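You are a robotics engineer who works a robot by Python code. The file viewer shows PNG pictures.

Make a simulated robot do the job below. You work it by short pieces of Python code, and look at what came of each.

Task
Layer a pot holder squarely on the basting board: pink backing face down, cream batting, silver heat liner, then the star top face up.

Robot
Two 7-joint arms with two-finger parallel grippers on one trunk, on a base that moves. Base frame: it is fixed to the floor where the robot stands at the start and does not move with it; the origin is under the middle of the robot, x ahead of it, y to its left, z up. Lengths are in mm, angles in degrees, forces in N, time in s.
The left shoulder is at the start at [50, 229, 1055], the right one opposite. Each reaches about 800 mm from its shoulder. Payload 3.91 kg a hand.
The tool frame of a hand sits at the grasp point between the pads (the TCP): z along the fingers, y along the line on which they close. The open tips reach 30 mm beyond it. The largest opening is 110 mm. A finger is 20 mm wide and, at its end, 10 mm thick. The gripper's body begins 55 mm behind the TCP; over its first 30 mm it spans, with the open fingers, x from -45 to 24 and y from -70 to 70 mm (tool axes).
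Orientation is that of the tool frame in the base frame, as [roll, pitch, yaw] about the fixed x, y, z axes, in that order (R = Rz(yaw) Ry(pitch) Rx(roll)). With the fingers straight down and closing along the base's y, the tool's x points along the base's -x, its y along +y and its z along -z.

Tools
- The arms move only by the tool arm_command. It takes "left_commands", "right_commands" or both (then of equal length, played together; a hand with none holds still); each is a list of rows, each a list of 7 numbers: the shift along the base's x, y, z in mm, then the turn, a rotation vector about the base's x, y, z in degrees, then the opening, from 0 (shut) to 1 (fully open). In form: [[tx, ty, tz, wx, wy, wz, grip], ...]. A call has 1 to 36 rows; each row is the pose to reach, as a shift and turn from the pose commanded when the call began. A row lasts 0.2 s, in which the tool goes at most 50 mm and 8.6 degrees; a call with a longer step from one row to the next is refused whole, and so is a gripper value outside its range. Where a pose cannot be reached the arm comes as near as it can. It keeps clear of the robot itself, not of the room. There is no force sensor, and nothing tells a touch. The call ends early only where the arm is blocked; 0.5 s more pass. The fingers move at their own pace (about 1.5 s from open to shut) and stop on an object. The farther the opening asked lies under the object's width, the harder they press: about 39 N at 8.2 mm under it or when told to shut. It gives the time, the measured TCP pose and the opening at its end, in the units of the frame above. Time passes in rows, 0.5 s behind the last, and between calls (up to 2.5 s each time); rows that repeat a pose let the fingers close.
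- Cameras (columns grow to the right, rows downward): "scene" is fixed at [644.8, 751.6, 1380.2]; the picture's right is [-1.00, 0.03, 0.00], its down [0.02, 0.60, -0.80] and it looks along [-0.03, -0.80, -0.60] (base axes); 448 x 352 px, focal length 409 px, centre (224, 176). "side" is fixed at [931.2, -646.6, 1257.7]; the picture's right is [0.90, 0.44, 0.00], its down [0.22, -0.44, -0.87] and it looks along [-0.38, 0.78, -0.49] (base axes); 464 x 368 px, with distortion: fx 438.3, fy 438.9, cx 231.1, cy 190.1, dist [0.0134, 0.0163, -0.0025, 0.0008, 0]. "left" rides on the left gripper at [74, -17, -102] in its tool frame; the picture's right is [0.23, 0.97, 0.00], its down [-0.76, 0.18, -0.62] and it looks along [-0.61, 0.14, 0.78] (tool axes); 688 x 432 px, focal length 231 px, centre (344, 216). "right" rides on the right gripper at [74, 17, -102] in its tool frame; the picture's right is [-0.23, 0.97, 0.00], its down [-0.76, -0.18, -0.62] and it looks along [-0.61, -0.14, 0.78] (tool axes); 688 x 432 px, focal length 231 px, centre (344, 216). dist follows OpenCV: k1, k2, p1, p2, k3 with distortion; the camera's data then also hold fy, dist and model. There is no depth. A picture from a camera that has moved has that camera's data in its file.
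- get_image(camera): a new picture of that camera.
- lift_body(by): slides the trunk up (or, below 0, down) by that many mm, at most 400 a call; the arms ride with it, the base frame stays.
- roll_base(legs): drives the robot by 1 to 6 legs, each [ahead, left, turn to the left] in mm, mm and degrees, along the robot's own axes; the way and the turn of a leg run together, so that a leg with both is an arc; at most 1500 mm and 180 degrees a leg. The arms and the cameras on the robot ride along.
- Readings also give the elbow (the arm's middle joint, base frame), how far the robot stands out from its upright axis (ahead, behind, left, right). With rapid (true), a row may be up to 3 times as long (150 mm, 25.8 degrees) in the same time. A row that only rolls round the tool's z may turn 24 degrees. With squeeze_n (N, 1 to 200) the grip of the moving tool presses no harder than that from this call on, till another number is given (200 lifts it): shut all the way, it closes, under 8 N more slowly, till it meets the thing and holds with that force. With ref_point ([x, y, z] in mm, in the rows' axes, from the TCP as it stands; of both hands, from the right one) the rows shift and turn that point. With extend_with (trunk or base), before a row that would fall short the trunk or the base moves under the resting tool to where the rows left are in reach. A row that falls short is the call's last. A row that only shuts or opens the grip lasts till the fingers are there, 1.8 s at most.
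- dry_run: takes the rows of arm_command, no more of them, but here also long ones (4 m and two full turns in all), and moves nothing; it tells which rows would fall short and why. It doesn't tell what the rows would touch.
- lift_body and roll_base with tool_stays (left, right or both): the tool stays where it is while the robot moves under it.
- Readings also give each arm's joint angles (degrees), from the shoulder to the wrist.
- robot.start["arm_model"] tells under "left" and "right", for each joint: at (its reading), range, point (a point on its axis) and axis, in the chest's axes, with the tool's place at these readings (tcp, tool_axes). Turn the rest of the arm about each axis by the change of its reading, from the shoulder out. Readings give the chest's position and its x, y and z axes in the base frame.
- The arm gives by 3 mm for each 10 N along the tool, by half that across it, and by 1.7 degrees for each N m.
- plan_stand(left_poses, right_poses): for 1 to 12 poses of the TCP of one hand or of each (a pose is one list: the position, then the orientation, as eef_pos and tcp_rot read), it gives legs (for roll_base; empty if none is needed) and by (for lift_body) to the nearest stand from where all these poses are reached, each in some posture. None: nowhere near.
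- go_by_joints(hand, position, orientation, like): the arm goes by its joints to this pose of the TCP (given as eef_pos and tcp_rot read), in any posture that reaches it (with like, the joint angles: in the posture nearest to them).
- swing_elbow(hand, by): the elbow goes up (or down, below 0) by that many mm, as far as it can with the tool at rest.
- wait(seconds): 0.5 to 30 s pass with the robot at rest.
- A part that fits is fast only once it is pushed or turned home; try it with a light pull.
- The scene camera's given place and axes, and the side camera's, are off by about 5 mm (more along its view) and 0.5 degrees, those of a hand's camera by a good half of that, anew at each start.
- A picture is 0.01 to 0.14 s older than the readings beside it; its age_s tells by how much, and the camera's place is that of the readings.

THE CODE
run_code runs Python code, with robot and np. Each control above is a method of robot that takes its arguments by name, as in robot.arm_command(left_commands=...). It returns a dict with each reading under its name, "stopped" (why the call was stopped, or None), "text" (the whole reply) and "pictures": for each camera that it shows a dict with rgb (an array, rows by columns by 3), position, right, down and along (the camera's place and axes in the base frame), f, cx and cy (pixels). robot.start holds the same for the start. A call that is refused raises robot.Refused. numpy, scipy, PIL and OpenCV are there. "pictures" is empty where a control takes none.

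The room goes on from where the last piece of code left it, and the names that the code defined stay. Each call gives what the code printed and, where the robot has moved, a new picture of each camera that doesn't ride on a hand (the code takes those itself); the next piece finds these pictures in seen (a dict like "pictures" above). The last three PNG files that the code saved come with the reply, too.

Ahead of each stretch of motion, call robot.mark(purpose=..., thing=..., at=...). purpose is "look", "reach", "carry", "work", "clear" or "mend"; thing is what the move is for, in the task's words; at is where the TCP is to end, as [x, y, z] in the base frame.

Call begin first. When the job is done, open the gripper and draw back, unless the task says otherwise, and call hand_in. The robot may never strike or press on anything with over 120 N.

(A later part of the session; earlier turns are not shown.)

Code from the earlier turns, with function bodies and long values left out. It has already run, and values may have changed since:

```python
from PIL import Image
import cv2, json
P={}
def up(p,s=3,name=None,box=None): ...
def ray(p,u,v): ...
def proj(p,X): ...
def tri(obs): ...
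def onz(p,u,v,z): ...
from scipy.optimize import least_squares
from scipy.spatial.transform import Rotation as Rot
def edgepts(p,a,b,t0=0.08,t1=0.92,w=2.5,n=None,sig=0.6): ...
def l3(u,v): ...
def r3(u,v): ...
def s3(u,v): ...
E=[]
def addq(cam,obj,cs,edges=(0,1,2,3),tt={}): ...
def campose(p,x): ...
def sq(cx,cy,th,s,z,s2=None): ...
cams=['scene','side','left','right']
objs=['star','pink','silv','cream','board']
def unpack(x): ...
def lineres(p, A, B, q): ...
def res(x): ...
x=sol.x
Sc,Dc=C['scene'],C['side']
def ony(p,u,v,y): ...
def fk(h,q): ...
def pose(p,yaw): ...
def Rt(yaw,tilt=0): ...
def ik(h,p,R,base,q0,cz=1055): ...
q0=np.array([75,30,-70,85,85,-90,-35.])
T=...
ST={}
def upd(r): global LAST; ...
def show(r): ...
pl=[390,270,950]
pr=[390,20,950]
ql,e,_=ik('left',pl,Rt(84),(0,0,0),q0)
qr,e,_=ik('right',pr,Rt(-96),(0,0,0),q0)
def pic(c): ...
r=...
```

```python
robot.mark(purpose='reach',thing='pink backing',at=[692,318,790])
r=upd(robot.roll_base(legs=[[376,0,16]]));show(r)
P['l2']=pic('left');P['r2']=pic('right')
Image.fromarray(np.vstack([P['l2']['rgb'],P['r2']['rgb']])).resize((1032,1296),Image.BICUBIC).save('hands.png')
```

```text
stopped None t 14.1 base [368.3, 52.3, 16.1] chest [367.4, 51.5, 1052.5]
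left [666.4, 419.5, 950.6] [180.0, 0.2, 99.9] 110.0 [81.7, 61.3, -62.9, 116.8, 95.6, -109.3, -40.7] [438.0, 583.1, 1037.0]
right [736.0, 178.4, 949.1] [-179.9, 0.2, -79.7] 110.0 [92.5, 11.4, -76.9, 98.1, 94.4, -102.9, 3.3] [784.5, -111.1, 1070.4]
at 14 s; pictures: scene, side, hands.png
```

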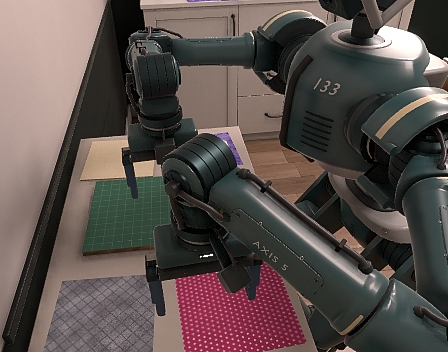

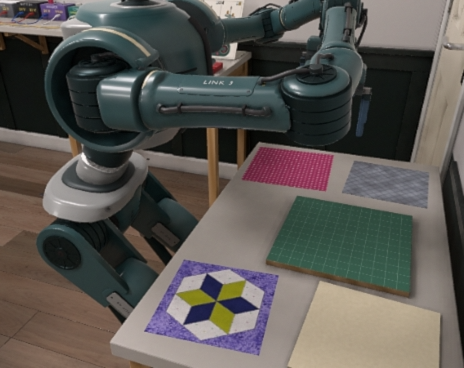

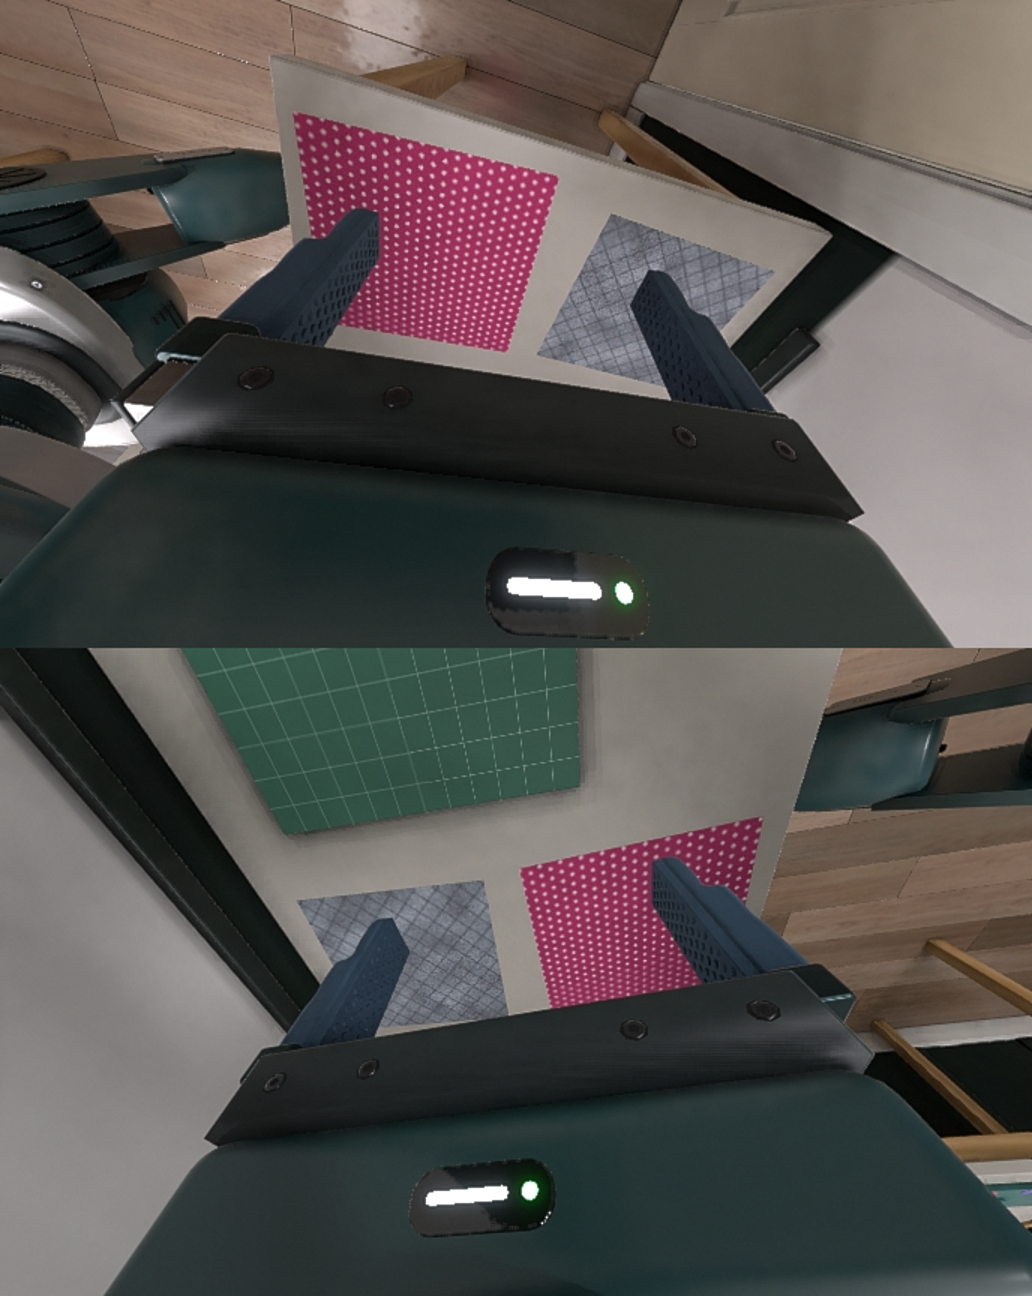

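```python
def mountpose(p,x):
    B=np.stack([p['right'],p['down'],p['along']],1)
    q=dict(p);R=B@Rot.from_rotvec(np.radians(x[3:6])).as_matrix()
    q['position']=p['position']+B@x[:3];q['right'],q['down'],q['along']=R.T
    return q
def camof(k): return k if k in('scene','side') else ('left' if k[0]=='l' else 'right')
GM={'left':np.array([(120,345),(190,320),(300,235),(355,200),(388,205),(388,265),(340,340),(660,385),(622,300),(645,260),(675,262),(730,325),(800,412),(875,510),(1032,648),(0,648),(0,560)])/1.5,
'right':(np.array([(195,1140),(255,1040),(330,960),(375,910),(400,912),(418,950),(385,1025),(690,975),(645,900),(645,855),(680,848),(740,885),(865,990),(885,1070),(1032,1230),(1032,1296),(90,1296)])-[0,648])/1.5}
def autoedges(k,Cam,Qd,w=3):
    out=[]
    for o,q in Qd.items():
        for i in range(4):
            A,B=q[i],q[(i+1)%4]
            if o=='board':  # skip edges whose side face is in view
                nrm=(A+B)/2-q.mean(0)
                if (Cam['position']-A)@nrm>0: continue
            ts=np.linspace(.06,.94,13);X=A+ts[:,None]*(B-A)
            if ((X-Cam['position'])@Cam['along']).min()<20: continue
            uv=proj(Cam,X);pts=[];H,W=Cam['rgb'].shape[:2]
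            for j,u in enumerate(uv):
                if not(6<u[0]<W-6 and 6<u[1]<H-6):continue
                if camof(k) in GM and cv2.pointPolygonTest(GM[camof(k)].astype(np.float32),tuple(map(float,u)),True)>-4:continue
                e=uv[min(j+1,12)]-uv[max(j-1,0)];e/=np.linalg.norm(e)
                z=edgepts(Cam,u-e,u+e,.5,.5,w=w,n=1)
                if len(z):pts.append(z[0])
            if len(pts)>=3:out.append((k,o,i,np.array(pts)))
    return out
def rays(p,q):
    if 'dist' in p:
        K=np.array([[p['f'],0,p['cx']],[0,p['fy'],p['cy']],[0,0,1.]]);xy=cv2.undistortPoints(np.array(q,float)[:,None],K,np.array(p['dist'],float))[:,0]
    else: xy=(np.array(q)-[p['cx'],p['cy']])/p['f']
    d=p['along']+xy[:,:1]*p['right']+xy[:,1:]*p['down'];return d/np.linalg.norm(d,axis=1,keepdims=True)
def lineres(p,A,B,q):
    n=np.cross(A-p['position'],B-p['position']);n/=np.linalg.norm(n);return rays(p,q)@n*p['f']
views=['left','right','l1','r1','l2','r2']
def unpack2(x):
    C={c:mountpose(P[c],x[6*cams.index(camof(c)):][:6]) for c in['scene','side']+views}
    for j,c in enumerate(views): C[c]=campose(C[c],x[47+6*j:53+6*j])
    Q={o:sq(*x[24+4*i:28+4*i],x[44]+{'cream':x[45],'board':x[46]}.get(o,0)) for i,o in enumerate(objs)}
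    return C,Q
def res2(x):
    C,Q=unpack2(x);r=[lineres(C[cam],Q[o][i],Q[o][(i+1)%4],q)/0.3 for cam,o,i,q in E2 if len(q)]
    for i in range(4):
        s=(4,0.4) if i<2 else (2,0.25);r+=[x[6*i:6*i+3]/s[0],x[6*i+3:6*i+6]/s[1]]
    r.append(x[47:]/np.tile([.6,.6,.6,.1,.1,.1],len(views)))
    return np.concatenate(r)
x2=np.r_[np.zeros(24),x[24:],np.zeros(6*len(views))]
E2=list(E);x2=least_squares(res2,x2,loss='soft_l1').x
for w in(5,2.5):
    C,Q=unpack2(x2);E2=list(E)
    for k in views[2:]:E2+=autoedges(k,C[k],Q,w)
    sol=least_squares(res2,x2,loss='cauchy');x2=sol.x
C,Q=unpack2(x2)
print(x2[:24].reshape(4,6));print(x2[24:44].reshape(5,4),x2[44:47]);print(x2[47:].reshape(-1,6))
print(np.sqrt(np.diag(np.linalg.inv(sol.jac.T@sol.jac)))[24:47])
for cam,o,i,q in E2[len(E):]:
    r=lineres(C[cam],Q[o][i],Q[o][(i+1)%4],q);print(cam,o,i,len(q),np.median(r).round(2),r.std().round(2),end=' | ')
for o in Q:print('\n',o,Q[o].round(1).tolist())
```

```text
[[-6.39  0.83 -8.36  0.15 -0.35  0.29]
 [-1.09  1.72  9.1  -0.1  -0.14  0.1 ]
 [-0.37  0.35  7.16 -0.37  0.02  0.36]
 [-1.71  0.94 -0.17 -0.19 -0.31  0.05]]
[[ 678.5  -190.83   11.65  170.37]
 [ 622.94  306.26    9.7   199.37]
 [ 854.75  328.65    3.71  178.14]
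 [ 907.49 -163.4     2.67  182.58]
 [ 819.4    55.36    5.64  235.4 ]] [757.37   3.72  11.03]
[[-0.12  0.08  0.06  0.01 -0.04 -0.06]
 [ 0.06  0.07 -0.15 -0.03 -0.09 -0.05]
 [ 0.05 -0.04  0.05 -0.01 -0.05 -0.02]
 [-0.1  -0.21 -0.01 -0.06  0.06  0.02]
 [-0.14 -0.17 -0.14  0.01  0.04  0.09]
 [ 0.25  0.23  0.23  0.02 -0.03  0.01]]
[1.08 1.23 0.14 0.51 0.74 0.68 0.13 0.49 1.18 0.98 0.14 0.51 1.46 1.43 0.17 0.59 1.09 0.98 0.15 0.63 1.88 0.36 0.28]
l1 pink 0 12 0.03 0.54 | l1 pink 1 10 0.06 0.19 | l1 pink 3 8 -0.01 0.26 | l1 silv 0 8 -0.03 0.08 | l1 silv 3 7 0.14 0.06 | l1 cream 1 5 0.01 0.02 | l1 cream 2 6 0.0 0.13 | l1 board 0 3 1.08 0.23 | l1 board 1 13 -0.01 0.06 | r1 star 1 3 -0.01 0.0 | r1 star 2 13 -0.0 0.03 | r1 board 0 8 -0.0 0.05 | r1 board 1 11 0.03 0.01 | r1 board 2 6 -0.05 0.03 | l2 pink 0 11 0.05 0.12 | l2 pink 1 13 -0.04 0.18 | l2 pink 2 13 0.11 0.39 | l2 pink 3 3 -0.06 0.03 | l2 silv 0 6 0.0 0.07 | l2 silv 1 4 -0.01 0.15 | l2 silv 2 13 -0.06 0.09 | l2 silv 3 13 -0.04 0.12 | r2 pink 0 12 0.02 0.1 | r2 pink 1 10 -0.01 0.17 | r2 silv 0 13 0.0 0.1 | r2 silv 1 4 0.03 0.03 | r2 silv 3 11 -0.04 0.09 | r2 board 1 4 -0.09 0.1 | r2 board 2 12 0.3 0.66 | r2 board 3 4 0.17 0.43 | 
 star [[612.3, -291.5, 757.4], [779.1, -257.0, 757.4], [744.7, -90.2, 757.4], [577.9, -124.6, 757.4]]

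 pink [[541.5, 191.2, 757.4], [738.0, 224.8, 757.4], [704.4, 421.3, 757.4], [507.9, 387.7, 757.4]]

 silv [[771.6, 234.0, 757.4], [949.4, 245.5, 757.4], [937.9, 423.3, 757.4], [760.1, 411.8, 757.4]]

 cream [[820.5, -258.8, 761.1], [1002.9, -250.3, 761.1], [994.4, -68.0, 761.1], [812.1, -76.5, 761.1]]

 board [[713.8, -73.3, 768.4], [948.1, -50.2, 768.4], [925.0, 184.1, 768.4], [690.7, 160.9, 768.4]]
at 14 s; pictures: none, as the robot has not moved
```

```python
from scipy.interpolate import PchipInterpolator
CMD={}
def sync():
    for h in ST: CMD[h]=dict(p=ST[h]['p'].copy(),R=ST[h]['R'].copy(),g=CMD.get(h,{}).get('g',1.0))
sync()
def mkrows(h,seq):
    c=CMD[h];return [[*map(float,p-c['p']),*map(float,np.degrees(Rot.from_matrix(R@c['R'].T).as_rotvec())),float(np.clip(g,0,1))] for p,R,g in seq]
def play(L=None,R=None,dry=False,**kw):
    a={}
    if L:a['left_commands']=mkrows('left',L)
    if R:a['right_commands']=mkrows('right',R)
    if dry: return robot.dry_run(**a)['text']
    r=upd(robot.arm_command(**a,**kw))
    for h,s in(('left',L),('right',R)):
        if s:
            CMD[h]=dict(p=np.array(s[-1][0],float),R=s[-1][1],g=s[-1][2])
            print(h,'err',(ST[h]['p']-CMD[h]['p']).round(1),np.degrees(Rot.from_matrix(ST[h]['R']@CMD[h]['R'].T).as_rotvec()).round(1),'gap',ST[h]['g'],'at',ST[h]['p'])
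    if r['stopped']: print('STOPPED',r['stopped'],r['text'][:600])
    return r
def ease(n):
    t=np.arange(1,n+1)/n;return 0.5*t+0.5*(3*t*t-2*t**3)
def line(h,p,R,g,n,gfrac=0.8):
    c=CMD[h];rv=Rot.from_matrix(R@c['R'].T).as_rotvec()
    return [(c['p']+(np.array(p)-c['p'])*s,Rot.from_rotvec(rv*s).as_matrix()@c['R'],c['g']+(g-c['g'])*min(1,(i+1)/n/gfrac)) for i,s in enumerate(ease(n))]
def uv_(th): t=np.radians(th);return np.array([np.cos(t),np.sin(t),0]),np.array([-np.sin(t),np.cos(t),0])
def pair(c,th,half):
    u,v=uv_(th);c=np.array(c,float);return (c+v*half,Rt(th+90)),(c-v*half,Rt(th-90))
def hands(name='hands.png',crop=(120,0,570,300),s=3):
    a,b=pic('left'),pic('right')
    ims=[np.array(Image.fromarray(p['rgb']).crop(crop).resize(((crop[2]-crop[0])*s,(crop[3]-crop[1])*s),Image.BICUBIC)) for p in(a,b)]
    Image.fromarray(np.vstack(ims)).save(name);return a,b
ZT=757.4
th=9.7;u,v=uv_(th);cp=np.array([622.94,306.26,0])+u*(99.7-28)
(pL,RL),(pR,RR)=pair(cp+[0,0,ZT+30+8],th,86)
L=line('left',pL,RL,42/110,7);R=line('right',pR,RR,42/110,7)
print(play(L,R,dry=True))
robot.mark(purpose='reach',thing='pink backing',at=[float(a) for a in cp+[0,0,ZT+30]])
r=play(L,R);show(r)
P['l3'],P['r3']=hands(s=2)
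```

```text
every row is in reach
left err [ 1.4 -0.7 -0.3] [-0.1  0.3  0.2] gap 42.2 at [680.5 402.4 795.1]
right err [ 0.3 -0.1  1.2] [-0.2 -0.   0.4] gap 41.9 at [708.4 233.5 796.6]
stopped None t 16.0 base [365.5, 51.2, 16.1] chest [367.0, 53.0, 1055.2]
left [680.5, 402.4, 795.1] [-179.7, 0.1, 99.9] 42.2 [67.4, 59.6, -76.5, 116.1, 77.4, -89.4, -41.0] [437.7, 578.0, 992.7]
right [708.4, 233.5, 796.6] [180.0, -0.2, -79.9] 41.9 [81.1, 1.8, -93.1, 90.8, 81.1, -87.0, 5.6] [770.8, -58.8, 1007.5]
at 16 s; pictures: scene, side, hands.png
```

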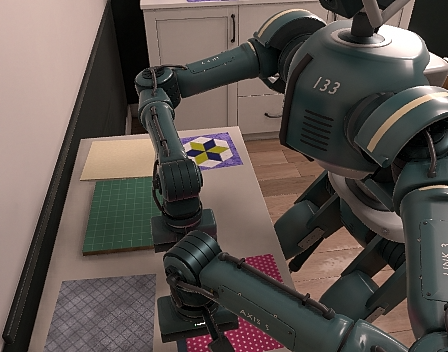

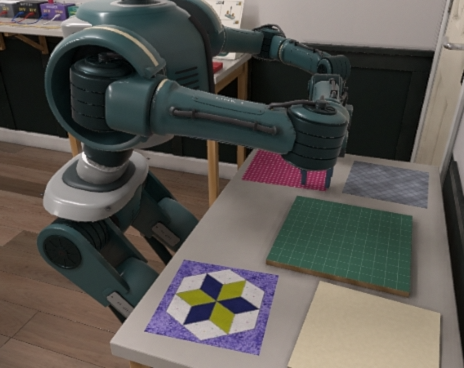

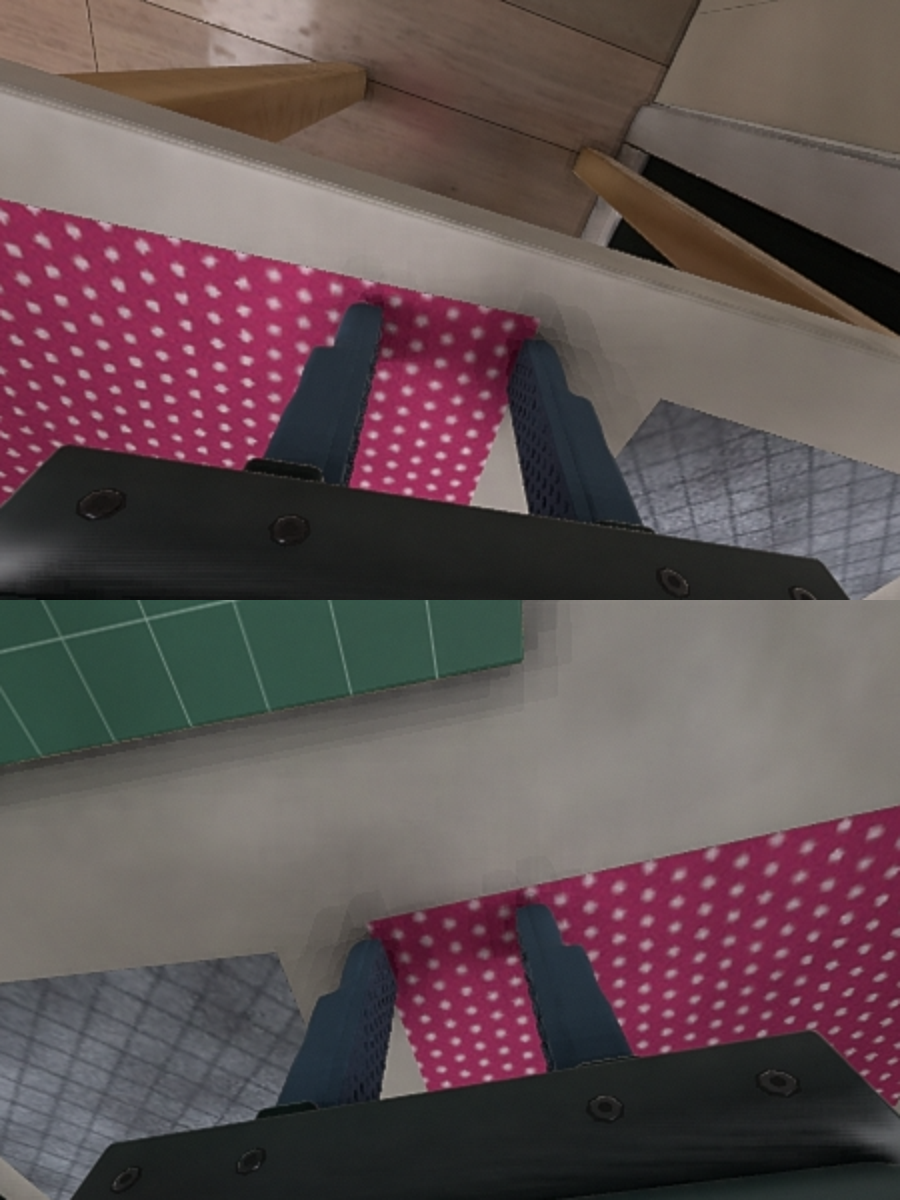

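```python
GM0=GM
def tipc(h,g=None):
    s=ST[h];g=s['g'] if g is None else g
    return [np.array([s['p']+s['R']@[a,sg*(g/2+b),30] for a,b in[(-10,0),(10,0),(10,10),(-10,10)]]) for sg in(1,-1)]
def cal(p,c): return mountpose(p,x2[6*cams.index(c):][:6])
def overlay(p,polys,crop,s=4,cols=None):
    im=np.array(Image.fromarray(p['rgb']).crop(crop).resize(((crop[2]-crop[0])*s,(crop[3]-crop[1])*s),Image.BICUBIC))
    for j,q in enumerate(polys):
        q=np.array(q);q=np.concatenate([np.linspace(q[i],q[(i+1)%len(q)],12) for i in range(len(q))])
        q=q[(q-p['position'])@p['along']>10]
        if len(q)<2: continue
        w=(proj(p,q)-crop[:2])*s
        cv2.polylines(im,[np.round((w-.5)*16).astype(np.int32)],True,(cols[j] if cols else (255,255,0)),1,cv2.LINE_AA,4)
    return im
GM={'left':np.array([(240,235),(295,145),(316,148),(302,240),(380,252),(370,180),(385,163),(400,167),(450,262),(540,275),(688,432),(0,432),(140,215)],float),
'right':np.array([(165,268),(245,250),(295,163),(315,163),(322,185),(316,245),(385,230),(374,150),(395,145),(442,222),(535,210),(688,400),(688,432),(60,432)],float)}
views+=['l3','r3'];x2=np.r_[x2,np.zeros(12)];Eb=list(E2)
for w in(4,2.5):
    C,Q=unpack2(x2);E2=list(Eb)
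    for k in views[-2:]:E2+=autoedges(k,C[k],Q,w)
    sol=least_squares(res2,x2,loss='cauchy');x2=sol.x
C,Q=unpack2(x2)
print(x2[:24].reshape(4,6));print(x2[24:44].reshape(5,4),x2[44:47]);print(x2[47:].reshape(-1,6))
print(np.sqrt(np.diag(np.linalg.inv(sol.jac.T@sol.jac)))[24:47])
Image.fromarray(np.vstack([overlay(cal(P[k],h),tipc(h)+[Q['pink']],(260,120,440,230),6) for k,h in(('l3','left'),('r3','right'))])).save('o.png')
```

```text
[[-5.64  1.02 -7.41  0.17 -0.38  0.26]
 [-0.44  1.3  10.54 -0.09 -0.19  0.08]
 [-0.41  0.55  7.33 -0.37  0.02  0.3 ]
 [-1.44  1.13  0.11 -0.19 -0.3   0.01]]
[[ 678.41 -190.13   11.7   170.11]
 [ 622.52  306.26    9.77  199.08]
 [ 853.9   328.72    3.75  177.75]
 [ 907.02 -162.55    2.72  182.29]
 [ 818.83   55.72    5.7   234.86]] [757.84   3.73  11.16]
[[-0.29  0.07  0.04  0.02 -0.01 -0.07]
 [ 0.05  0.16 -0.12 -0.01 -0.08 -0.03]
 [-0.01 -0.02  0.08 -0.01 -0.09 -0.02]
 [-0.02 -0.2   0.   -0.07  0.04  0.02]
 [-0.44 -0.16 -0.12  0.02  0.06  0.05]
 [ 0.16  0.15  0.34  0.04  0.    0.02]
 [ 0.35 -0.15 -0.01 -0.04  0.01  0.01]
 [ 0.07  0.09 -0.11 -0.01 -0.04 -0.03]]
[0.96 1.05 0.14 0.4  0.68 0.62 0.12 0.38 1.   0.88 0.13 0.39 1.2  1.28 0.16 0.49 0.89 0.91 0.13 0.48 1.83 0.35 0.24]
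at 16 s; pictures: o.png
```

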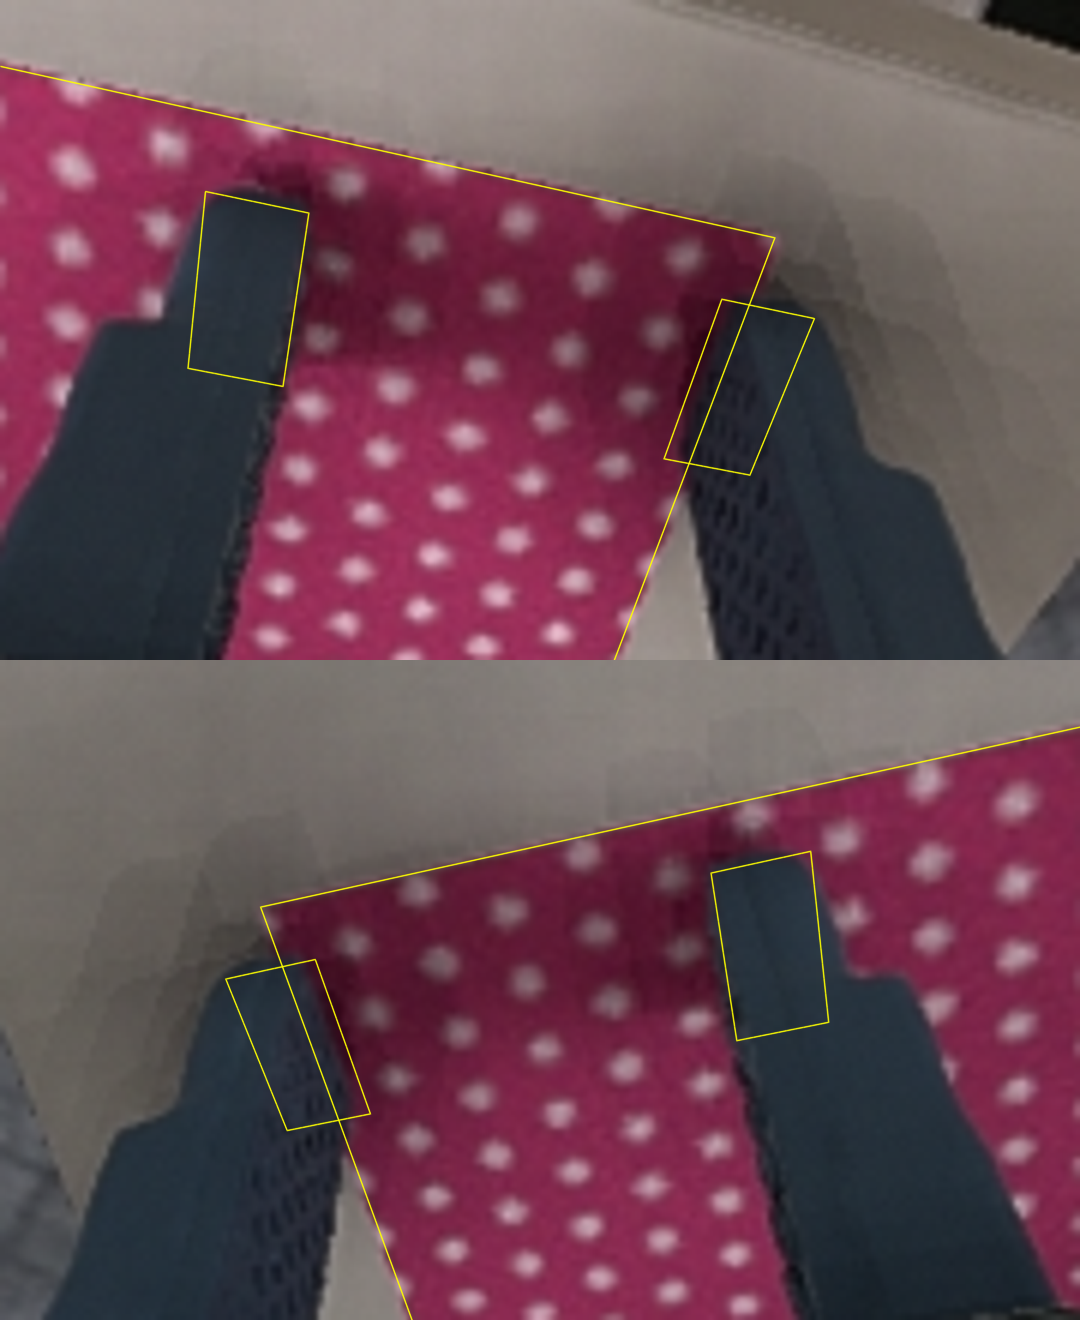

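```python
L=line('left',CMD['left']['p']-u*2+[0,0,-10.2],RL,42/110,3);R=line('right',CMD['right']['p']-u*1+[0,0,-11.2],RR,42/110,3)
r=play(L,R);print(CMD['left']['p'],CMD['right']['p'],r['chest position'])
a,b=hands(crop=(240,100,460,240),s=4)
```

```text
left err [ 2.  -0.7  5.5] [-0.1  0.1  0.2] gap 42.2 at [679.2 402.1 790.7]
right err [-0.2  0.4  6.2] [0.1 0.1 0.4] gap 41.9 at [706.9 233.8 790.4]
[677.15 402.77 785.2 ] [707.12 233.4  784.2 ] [365.3, 51.8, 1055.1]
at 17 s; pictures: scene, side, hands.png
```

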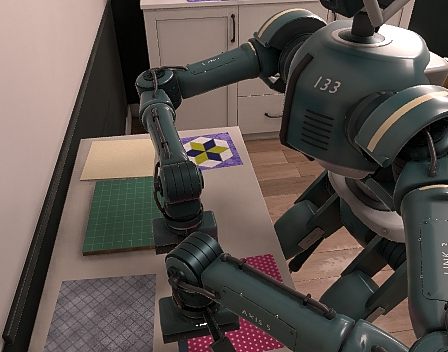

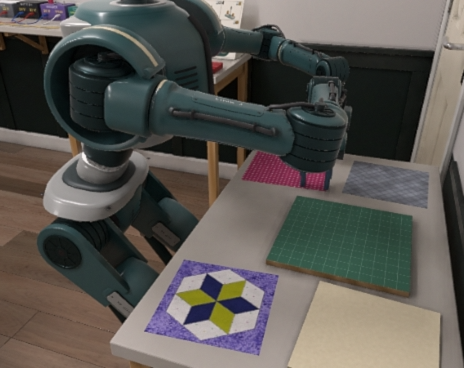

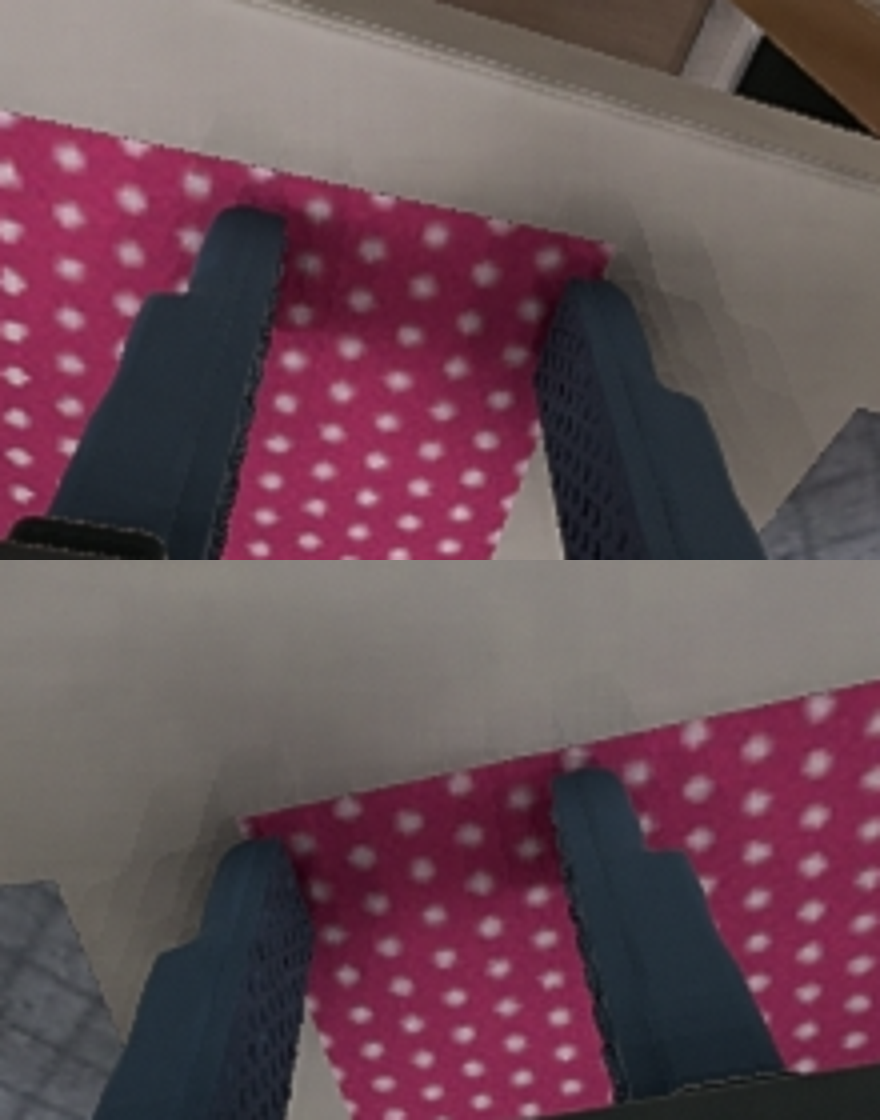

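```python
def hold(h,n,g,dp=(0,0,0)):
    c=CMD[h];return [(c['p']+np.array(dp)*min(1,(i+1)/2),c['R'],c['g']+(g-c['g'])*min(1,(i+1)/(n-1))) for i in range(n)]
r=play(hold('left',6,0,(0,0,3)),hold('right',6,0,(0,0,3)))
a,b=hands(crop=(240,100,460,240),s=4)
```

```text
left err [ 0.4 -0.2  2.9] [-0.  -0.3  0. ] gap 1.8 at [677.6 402.6 791.1]
right err [-1.7  1.5  4. ] [ 0.1  0.  -0.2] gap 1.6 at [705.4 234.9 791.2]
at 19 s; pictures: scene, side, hands.png
```

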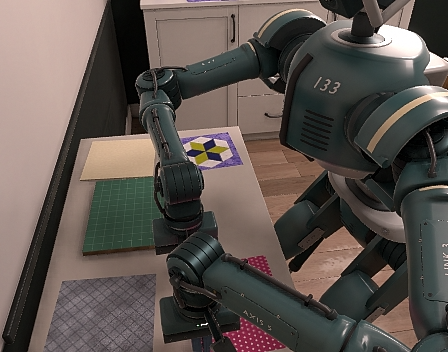

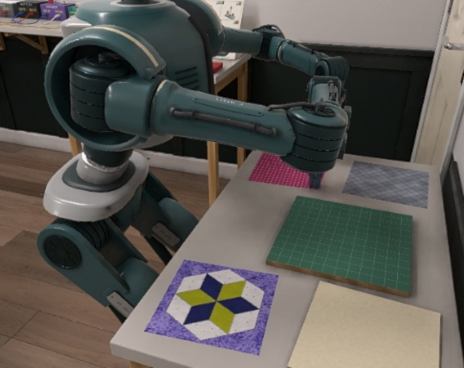

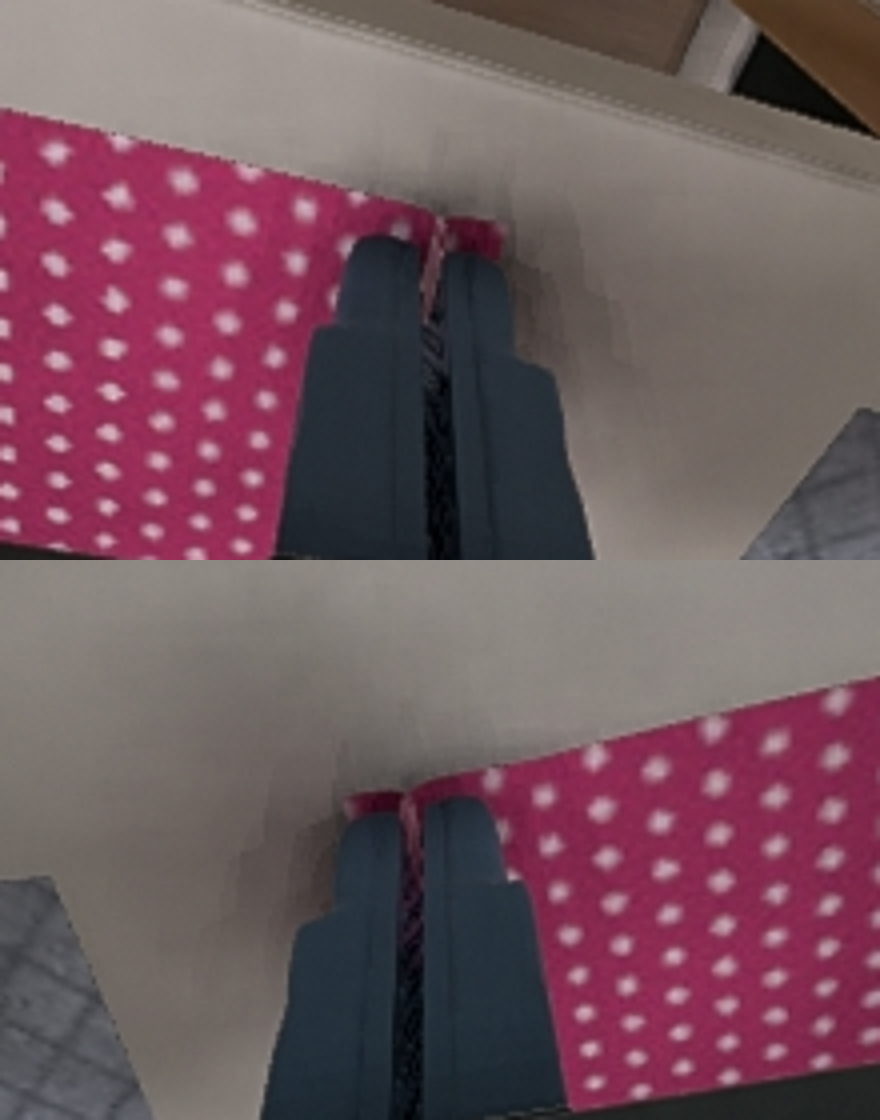

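```python
def curpair():
    a,b=CMD['left']['p'],CMD['right']['p'];d=a-b
    return (a+b)/2,np.degrees(np.arctan2(-d[0],d[1])),np.linalg.norm(d[:2])/2
def pairpath(way,half,g,tilt=None):
    # way: rows of (centre xyz, th)
    L=[];R=[]
    for j,(c,t) in enumerate(way):
        (a,Ra),(b,Rb)=pair(c,t,half)
        if tilt is not None:
            Tm=Rot.from_rotvec(uv_(t)[1]*np.radians(tilt[j])).as_matrix();Ra=Tm@Ra;Rb=Tm@Rb
        gg=g[j] if np.ndim(g) else g
        L.append((a,Ra,gg));R.append((b,Rb,gg))
    return L,R
def spline(keys,n):
    K=np.array(keys,float);d=np.r_[0,np.cumsum(np.linalg.norm(np.diff(K[:,:3],axis=0),axis=1)+1e-3)]
    return PchipInterpolator(d/d[-1],K)(ease(n))
c0,t0,half=curpair();print(c0,t0,half)
half=85.2
W=spline([[*c0,t0],[*(c0-u*8+[0,0,70]),t0],[*(c0+[0,0,150]),t0],[c0[0]+25,c0[1]-20,985,9]],11)
L,R=pairpath([(w[:3],w[3]) for w in W],half,0)
print(play(L,R,dry=True))
robot.mark(purpose='carry',thing='pink backing',at=[770,50,803])
r=play(L,R);show(r)
a,b=hands(s=2)
```

```text
[692.14 318.09 787.7 ] 10.033111243921327 86.00145347608955
every row is in reach
left err [-0.6 -0.5 -0.6] [-0.1 -0.   0.2] gap 1.8 at [703.2 381.7 984.4]
right err [-1.3  0.2 -0.8] [0.  0.  0.1] gap 1.6 at [729.2 214.1 984.2]
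stopped None t 22.2 base [365.5, 51.2, 16.1] chest [366.7, 51.7, 1053.2]
left [703.2, 381.7, 984.4] [-180.0, 0.1, 99.2] 1.8 [99.0, 52.2, -78.2, 109.4, 102.0, -105.7, -37.5] [480.0, 565.3, 1087.1]
right [729.2, 214.1, 984.2] [180.0, 0.0, -80.9] 1.6 [100.6, 4.9, -79.7, 89.1, 100.7, -101.2, 3.3] [771.1, -74.9, 1113.9]
at 22 s; pictures: scene, side, hands.png
```

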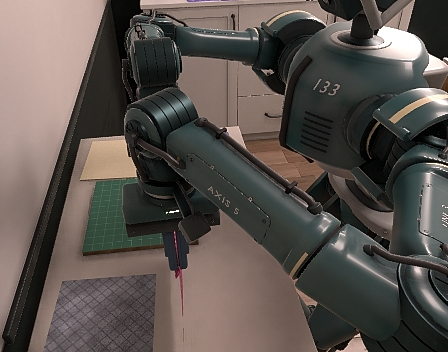

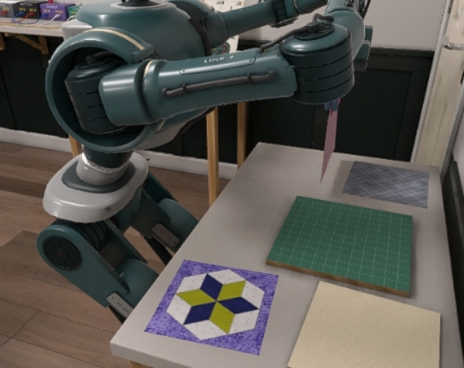

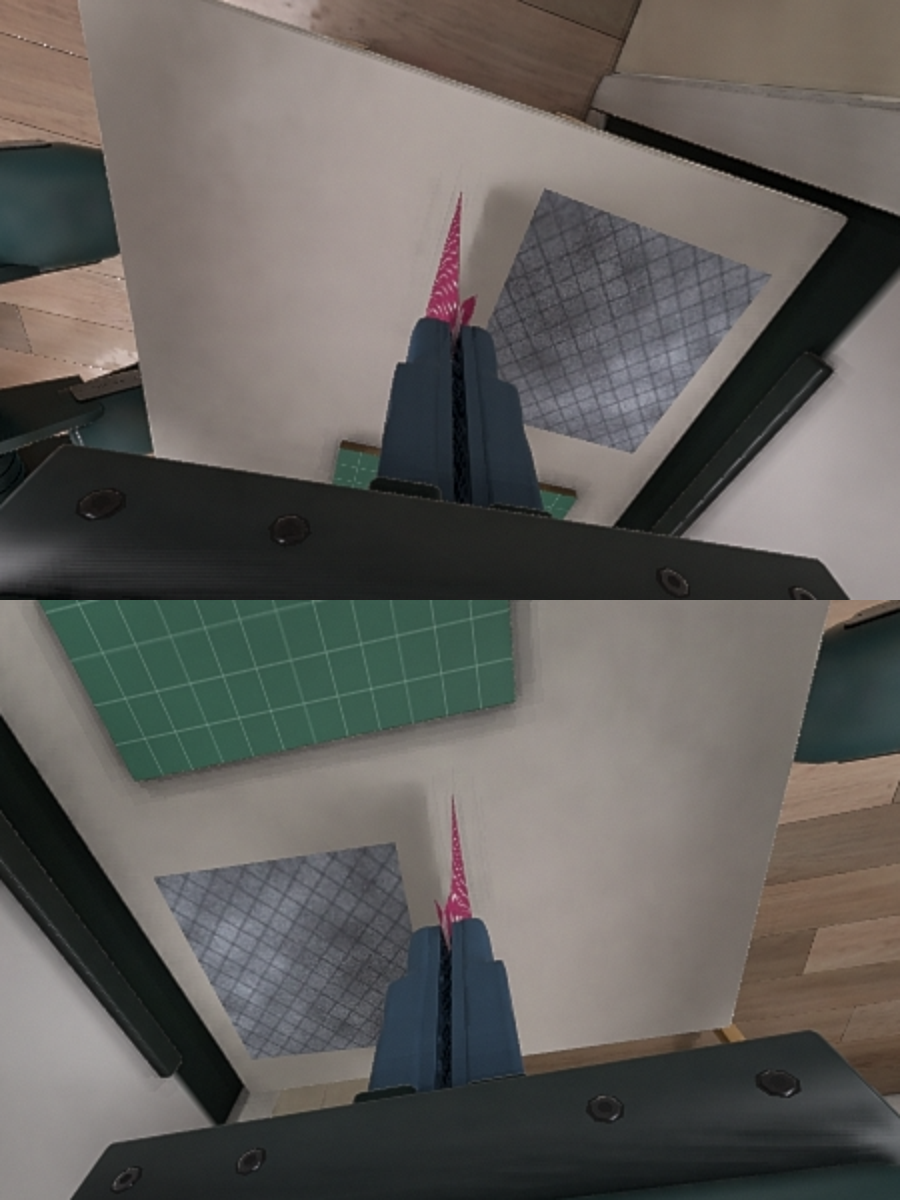

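```python
sd=cal(seen['side'],'side');sc=cal(seen['scene'],'scene');la=cal(a,'left');rb=cal(b,'right')
up(sd,8,'a.png',(290,80,380,200));up(sc,8,'b.png',(140,220,230,352))
Image.fromarray(np.hstack([overlay(la,tipc('left'),(310,80,390,200),8),overlay(rb,tipc('right'),(310,80,390,200),8)])).save('o.png')
print('R bottom',tri([(rb,120+453/2,(795-600)/2),(sd,320.5,183)]))
print('L bottom',tri([(la,120+461/2,191/2),(sc,184,345)]))
```

```text
R bottom (array([728.78, 201.34, 789.09]), [0.0, 0.0])
L bottom (array([708.6 , 392.91, 771.14]), [0.3, 0.3])
at 22 s; pictures: a.png, b.png, o.png
```

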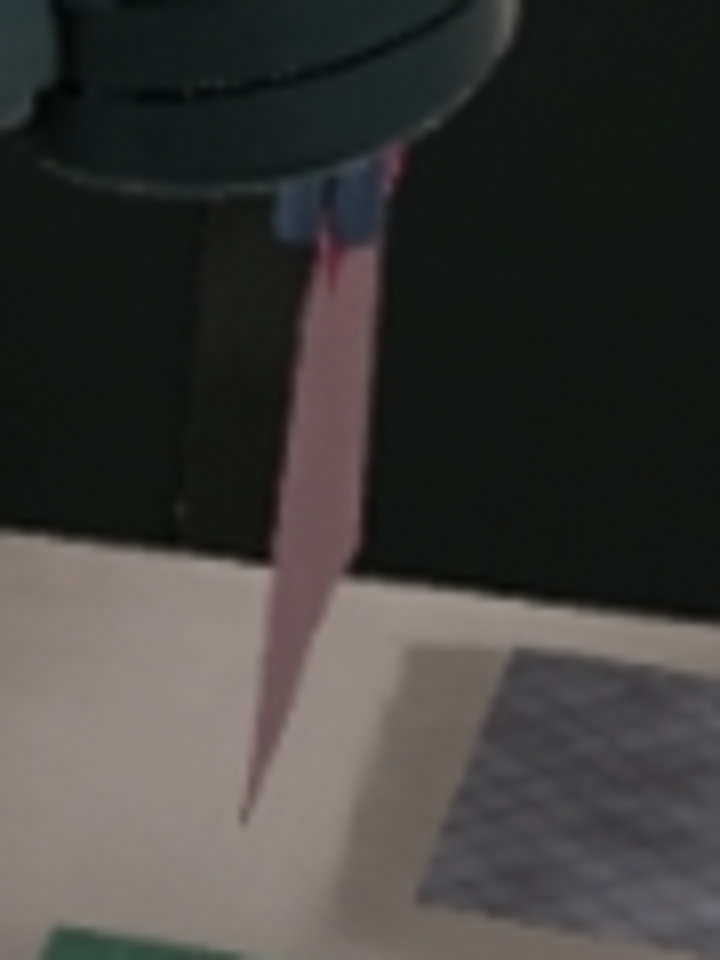

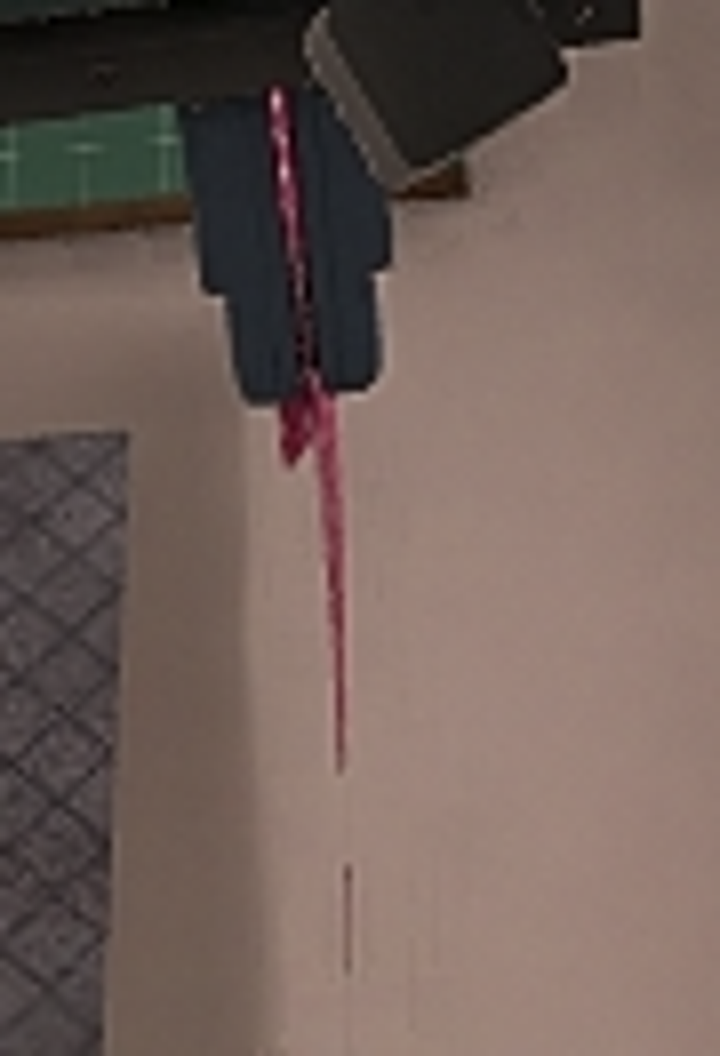

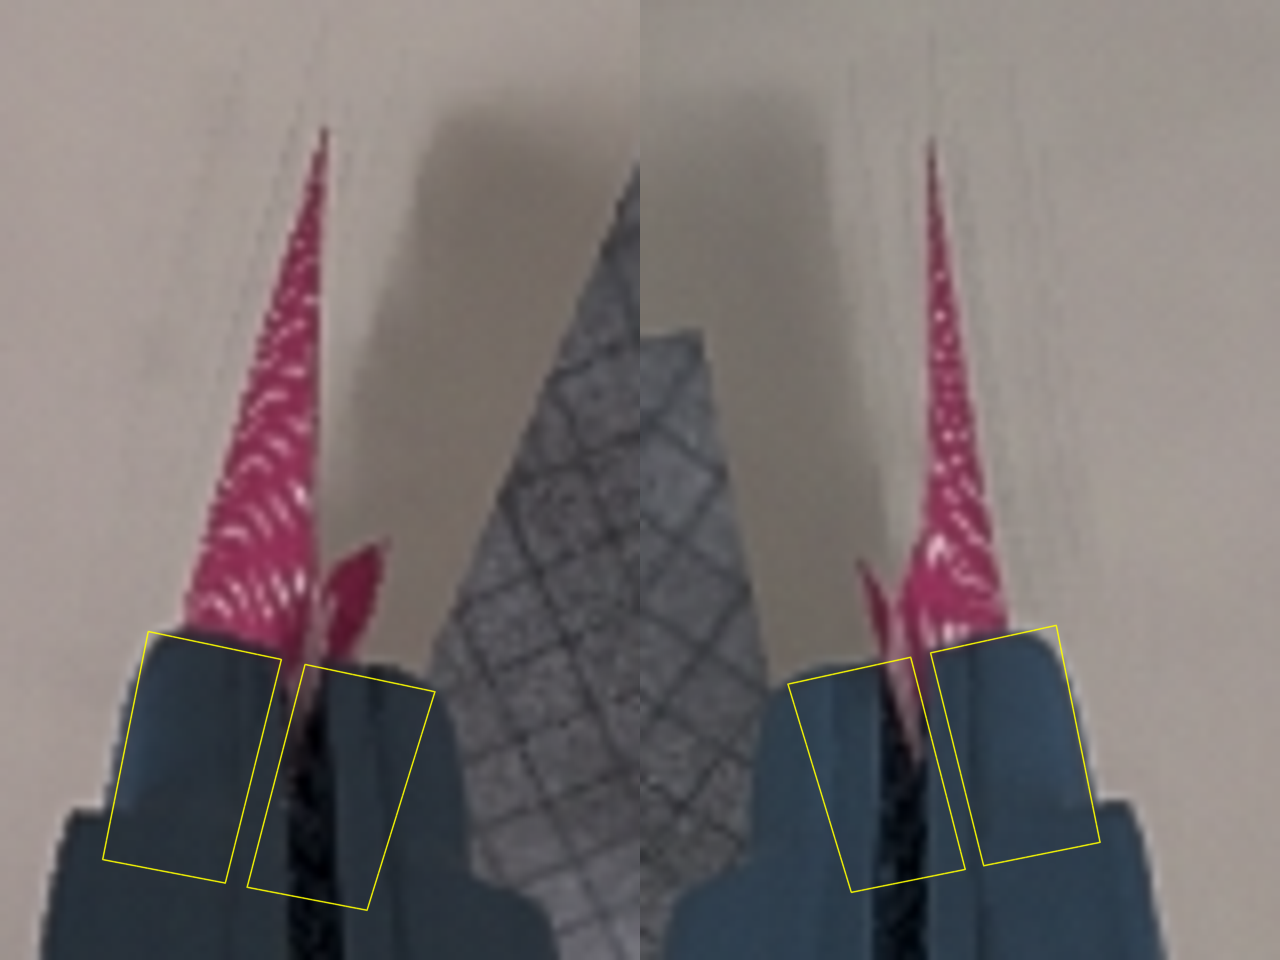

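```python
print('rail corner at wall',tri([(la,120+830/2,371/2),(rb,120+166/2,(1076-600)/2),(Sc,20/8,280+445/8)]))
print('rail corner at wall',tri([(la,120+830/2,371/2),(Dc,390+535/8,130+250/8),(Sc,20/8,280+445/8)]))
robot.mark(purpose='carry',thing='pink backing',at=[757,50,808])
r=upd(robot.roll_base(legs=[[15,0,-20]]));show(r);sync()
BC=np.array([818.83,55.72,0]);BT=5.7;ub,vb=uv_(BT);ZB=769.0
def B(s,t,h): return BC+ub*s+vb*t+[0,0,ZB+30+h]
def toB(X): X=np.array(X)-BC;return np.array([X@ub,X@vb,X[2]-ZB])
c0,t0,hf=curpair();print(c0,t0,hf,toB(c0))
W1=spline([[*c0,t0],[*B(70,20,184),2],[*B(104,-1,176),BT]],8)
W2=spline([[*B(s,-1,h),BT] for s,h in[(104,176),(103,165),(92,156),(70,138),(40,110),(5,76),(-25,45),(-45,22)]],16)
L,R=pairpath([(w[:3],w[3]) for w in np.vstack([W1,W2])],half,0)
print(play(L,R,dry=True))
```

```text
rail corner at wall (array([981.88, 391.5 , 810.71]), [1.3, 0.2, 1.5])
rail corner at wall (array([981.03, 392.53, 813.29]), [2.5, 1.9, 0.8])
stopped stopped in leg 1: the robot was blocked (the scanner: something stands in the base's way); the commanded pose is now the measured one t 27.1 base [377.5, 51.0, 1.2] chest [377.7, 53.6, 1050.8]
left [787.1, 288.7, 983.5] [180.0, 0.2, 84.5] 1.8 [99.0, 52.2, -78.2, 109.4, 101.9, -105.7, -37.4] [617.5, 521.7, 1086.8]
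right [768.7, 118.5, 984.5] [-180.0, -0.1, -95.6] 1.6 [100.6, 4.9, -79.7, 89.1, 100.7, -101.2, 3.3] [739.2, -173.4, 1109.8]
[777.9 203.6 984. ] -6.1701750950296015 85.59585270327061 [-26.04 151.21 215.  ]
every row is in reach
at 27 s; pictures: scene, side
```

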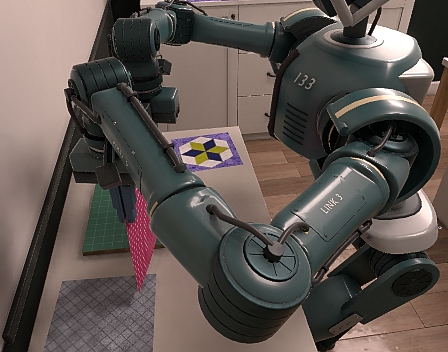

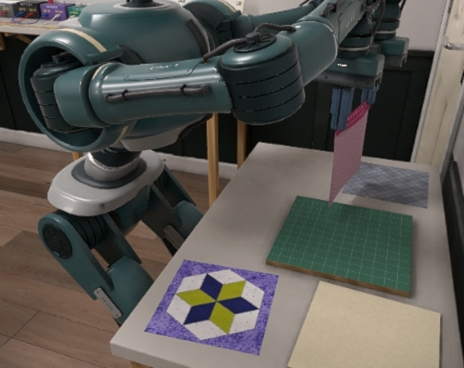

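```python
r=play(L,R);show(r)
def look(crop=(0,0,688,300),s=2,extra=[]):
    global la,rb,sd,sc
    la,rb,sd,sc=[cal(pic(c),c) for c in('left','right','side','scene')]
    Image.fromarray(np.vstack([overlay(p,extra,crop,s) for p in(la,rb)])).save('hands.png')
    Image.fromarray(overlay(sd,extra,(240,160,440,320),6)).save('side.png')
    Image.fromarray(overlay(sc,extra,(60,140,230,280),6)).save('scene.png')
def tgt(size,dz=1): return sq(BC[0],BC[1],BT,size,ZB+dz)
look(extra=[tgt(199.1)])
```

```text
left err [-0.7 -1.3 -0.1] [-0.2  0.3 -0. ] gap 1.8 at [765.  133.7 820.9]
right err [0.4 0.5 0.9] [ 0.1  0.1 -0.2] gap 1.6 at [783.  -34.  821.9]
stopped None t 33.0 base [377.5, 51.0, 1.2] chest [376.9, 53.3, 1052.2]
left [765.0, 133.7, 820.9] [-179.7, 0.2, 95.7] 1.8 [86.2, 29.7, -93.1, 111.4, 85.3, -86.4, -3.8] [695.8, 427.0, 1032.8]
right [783.0, -34.0, 821.9] [179.9, 0.1, -84.5] 1.6 [82.8, 33.9, -88.9, 110.6, 83.5, -89.2, -17.6] [702.1, -322.7, 1017.8]
at 33 s; pictures: scene, side, hands.png, side.png, scene.png
```

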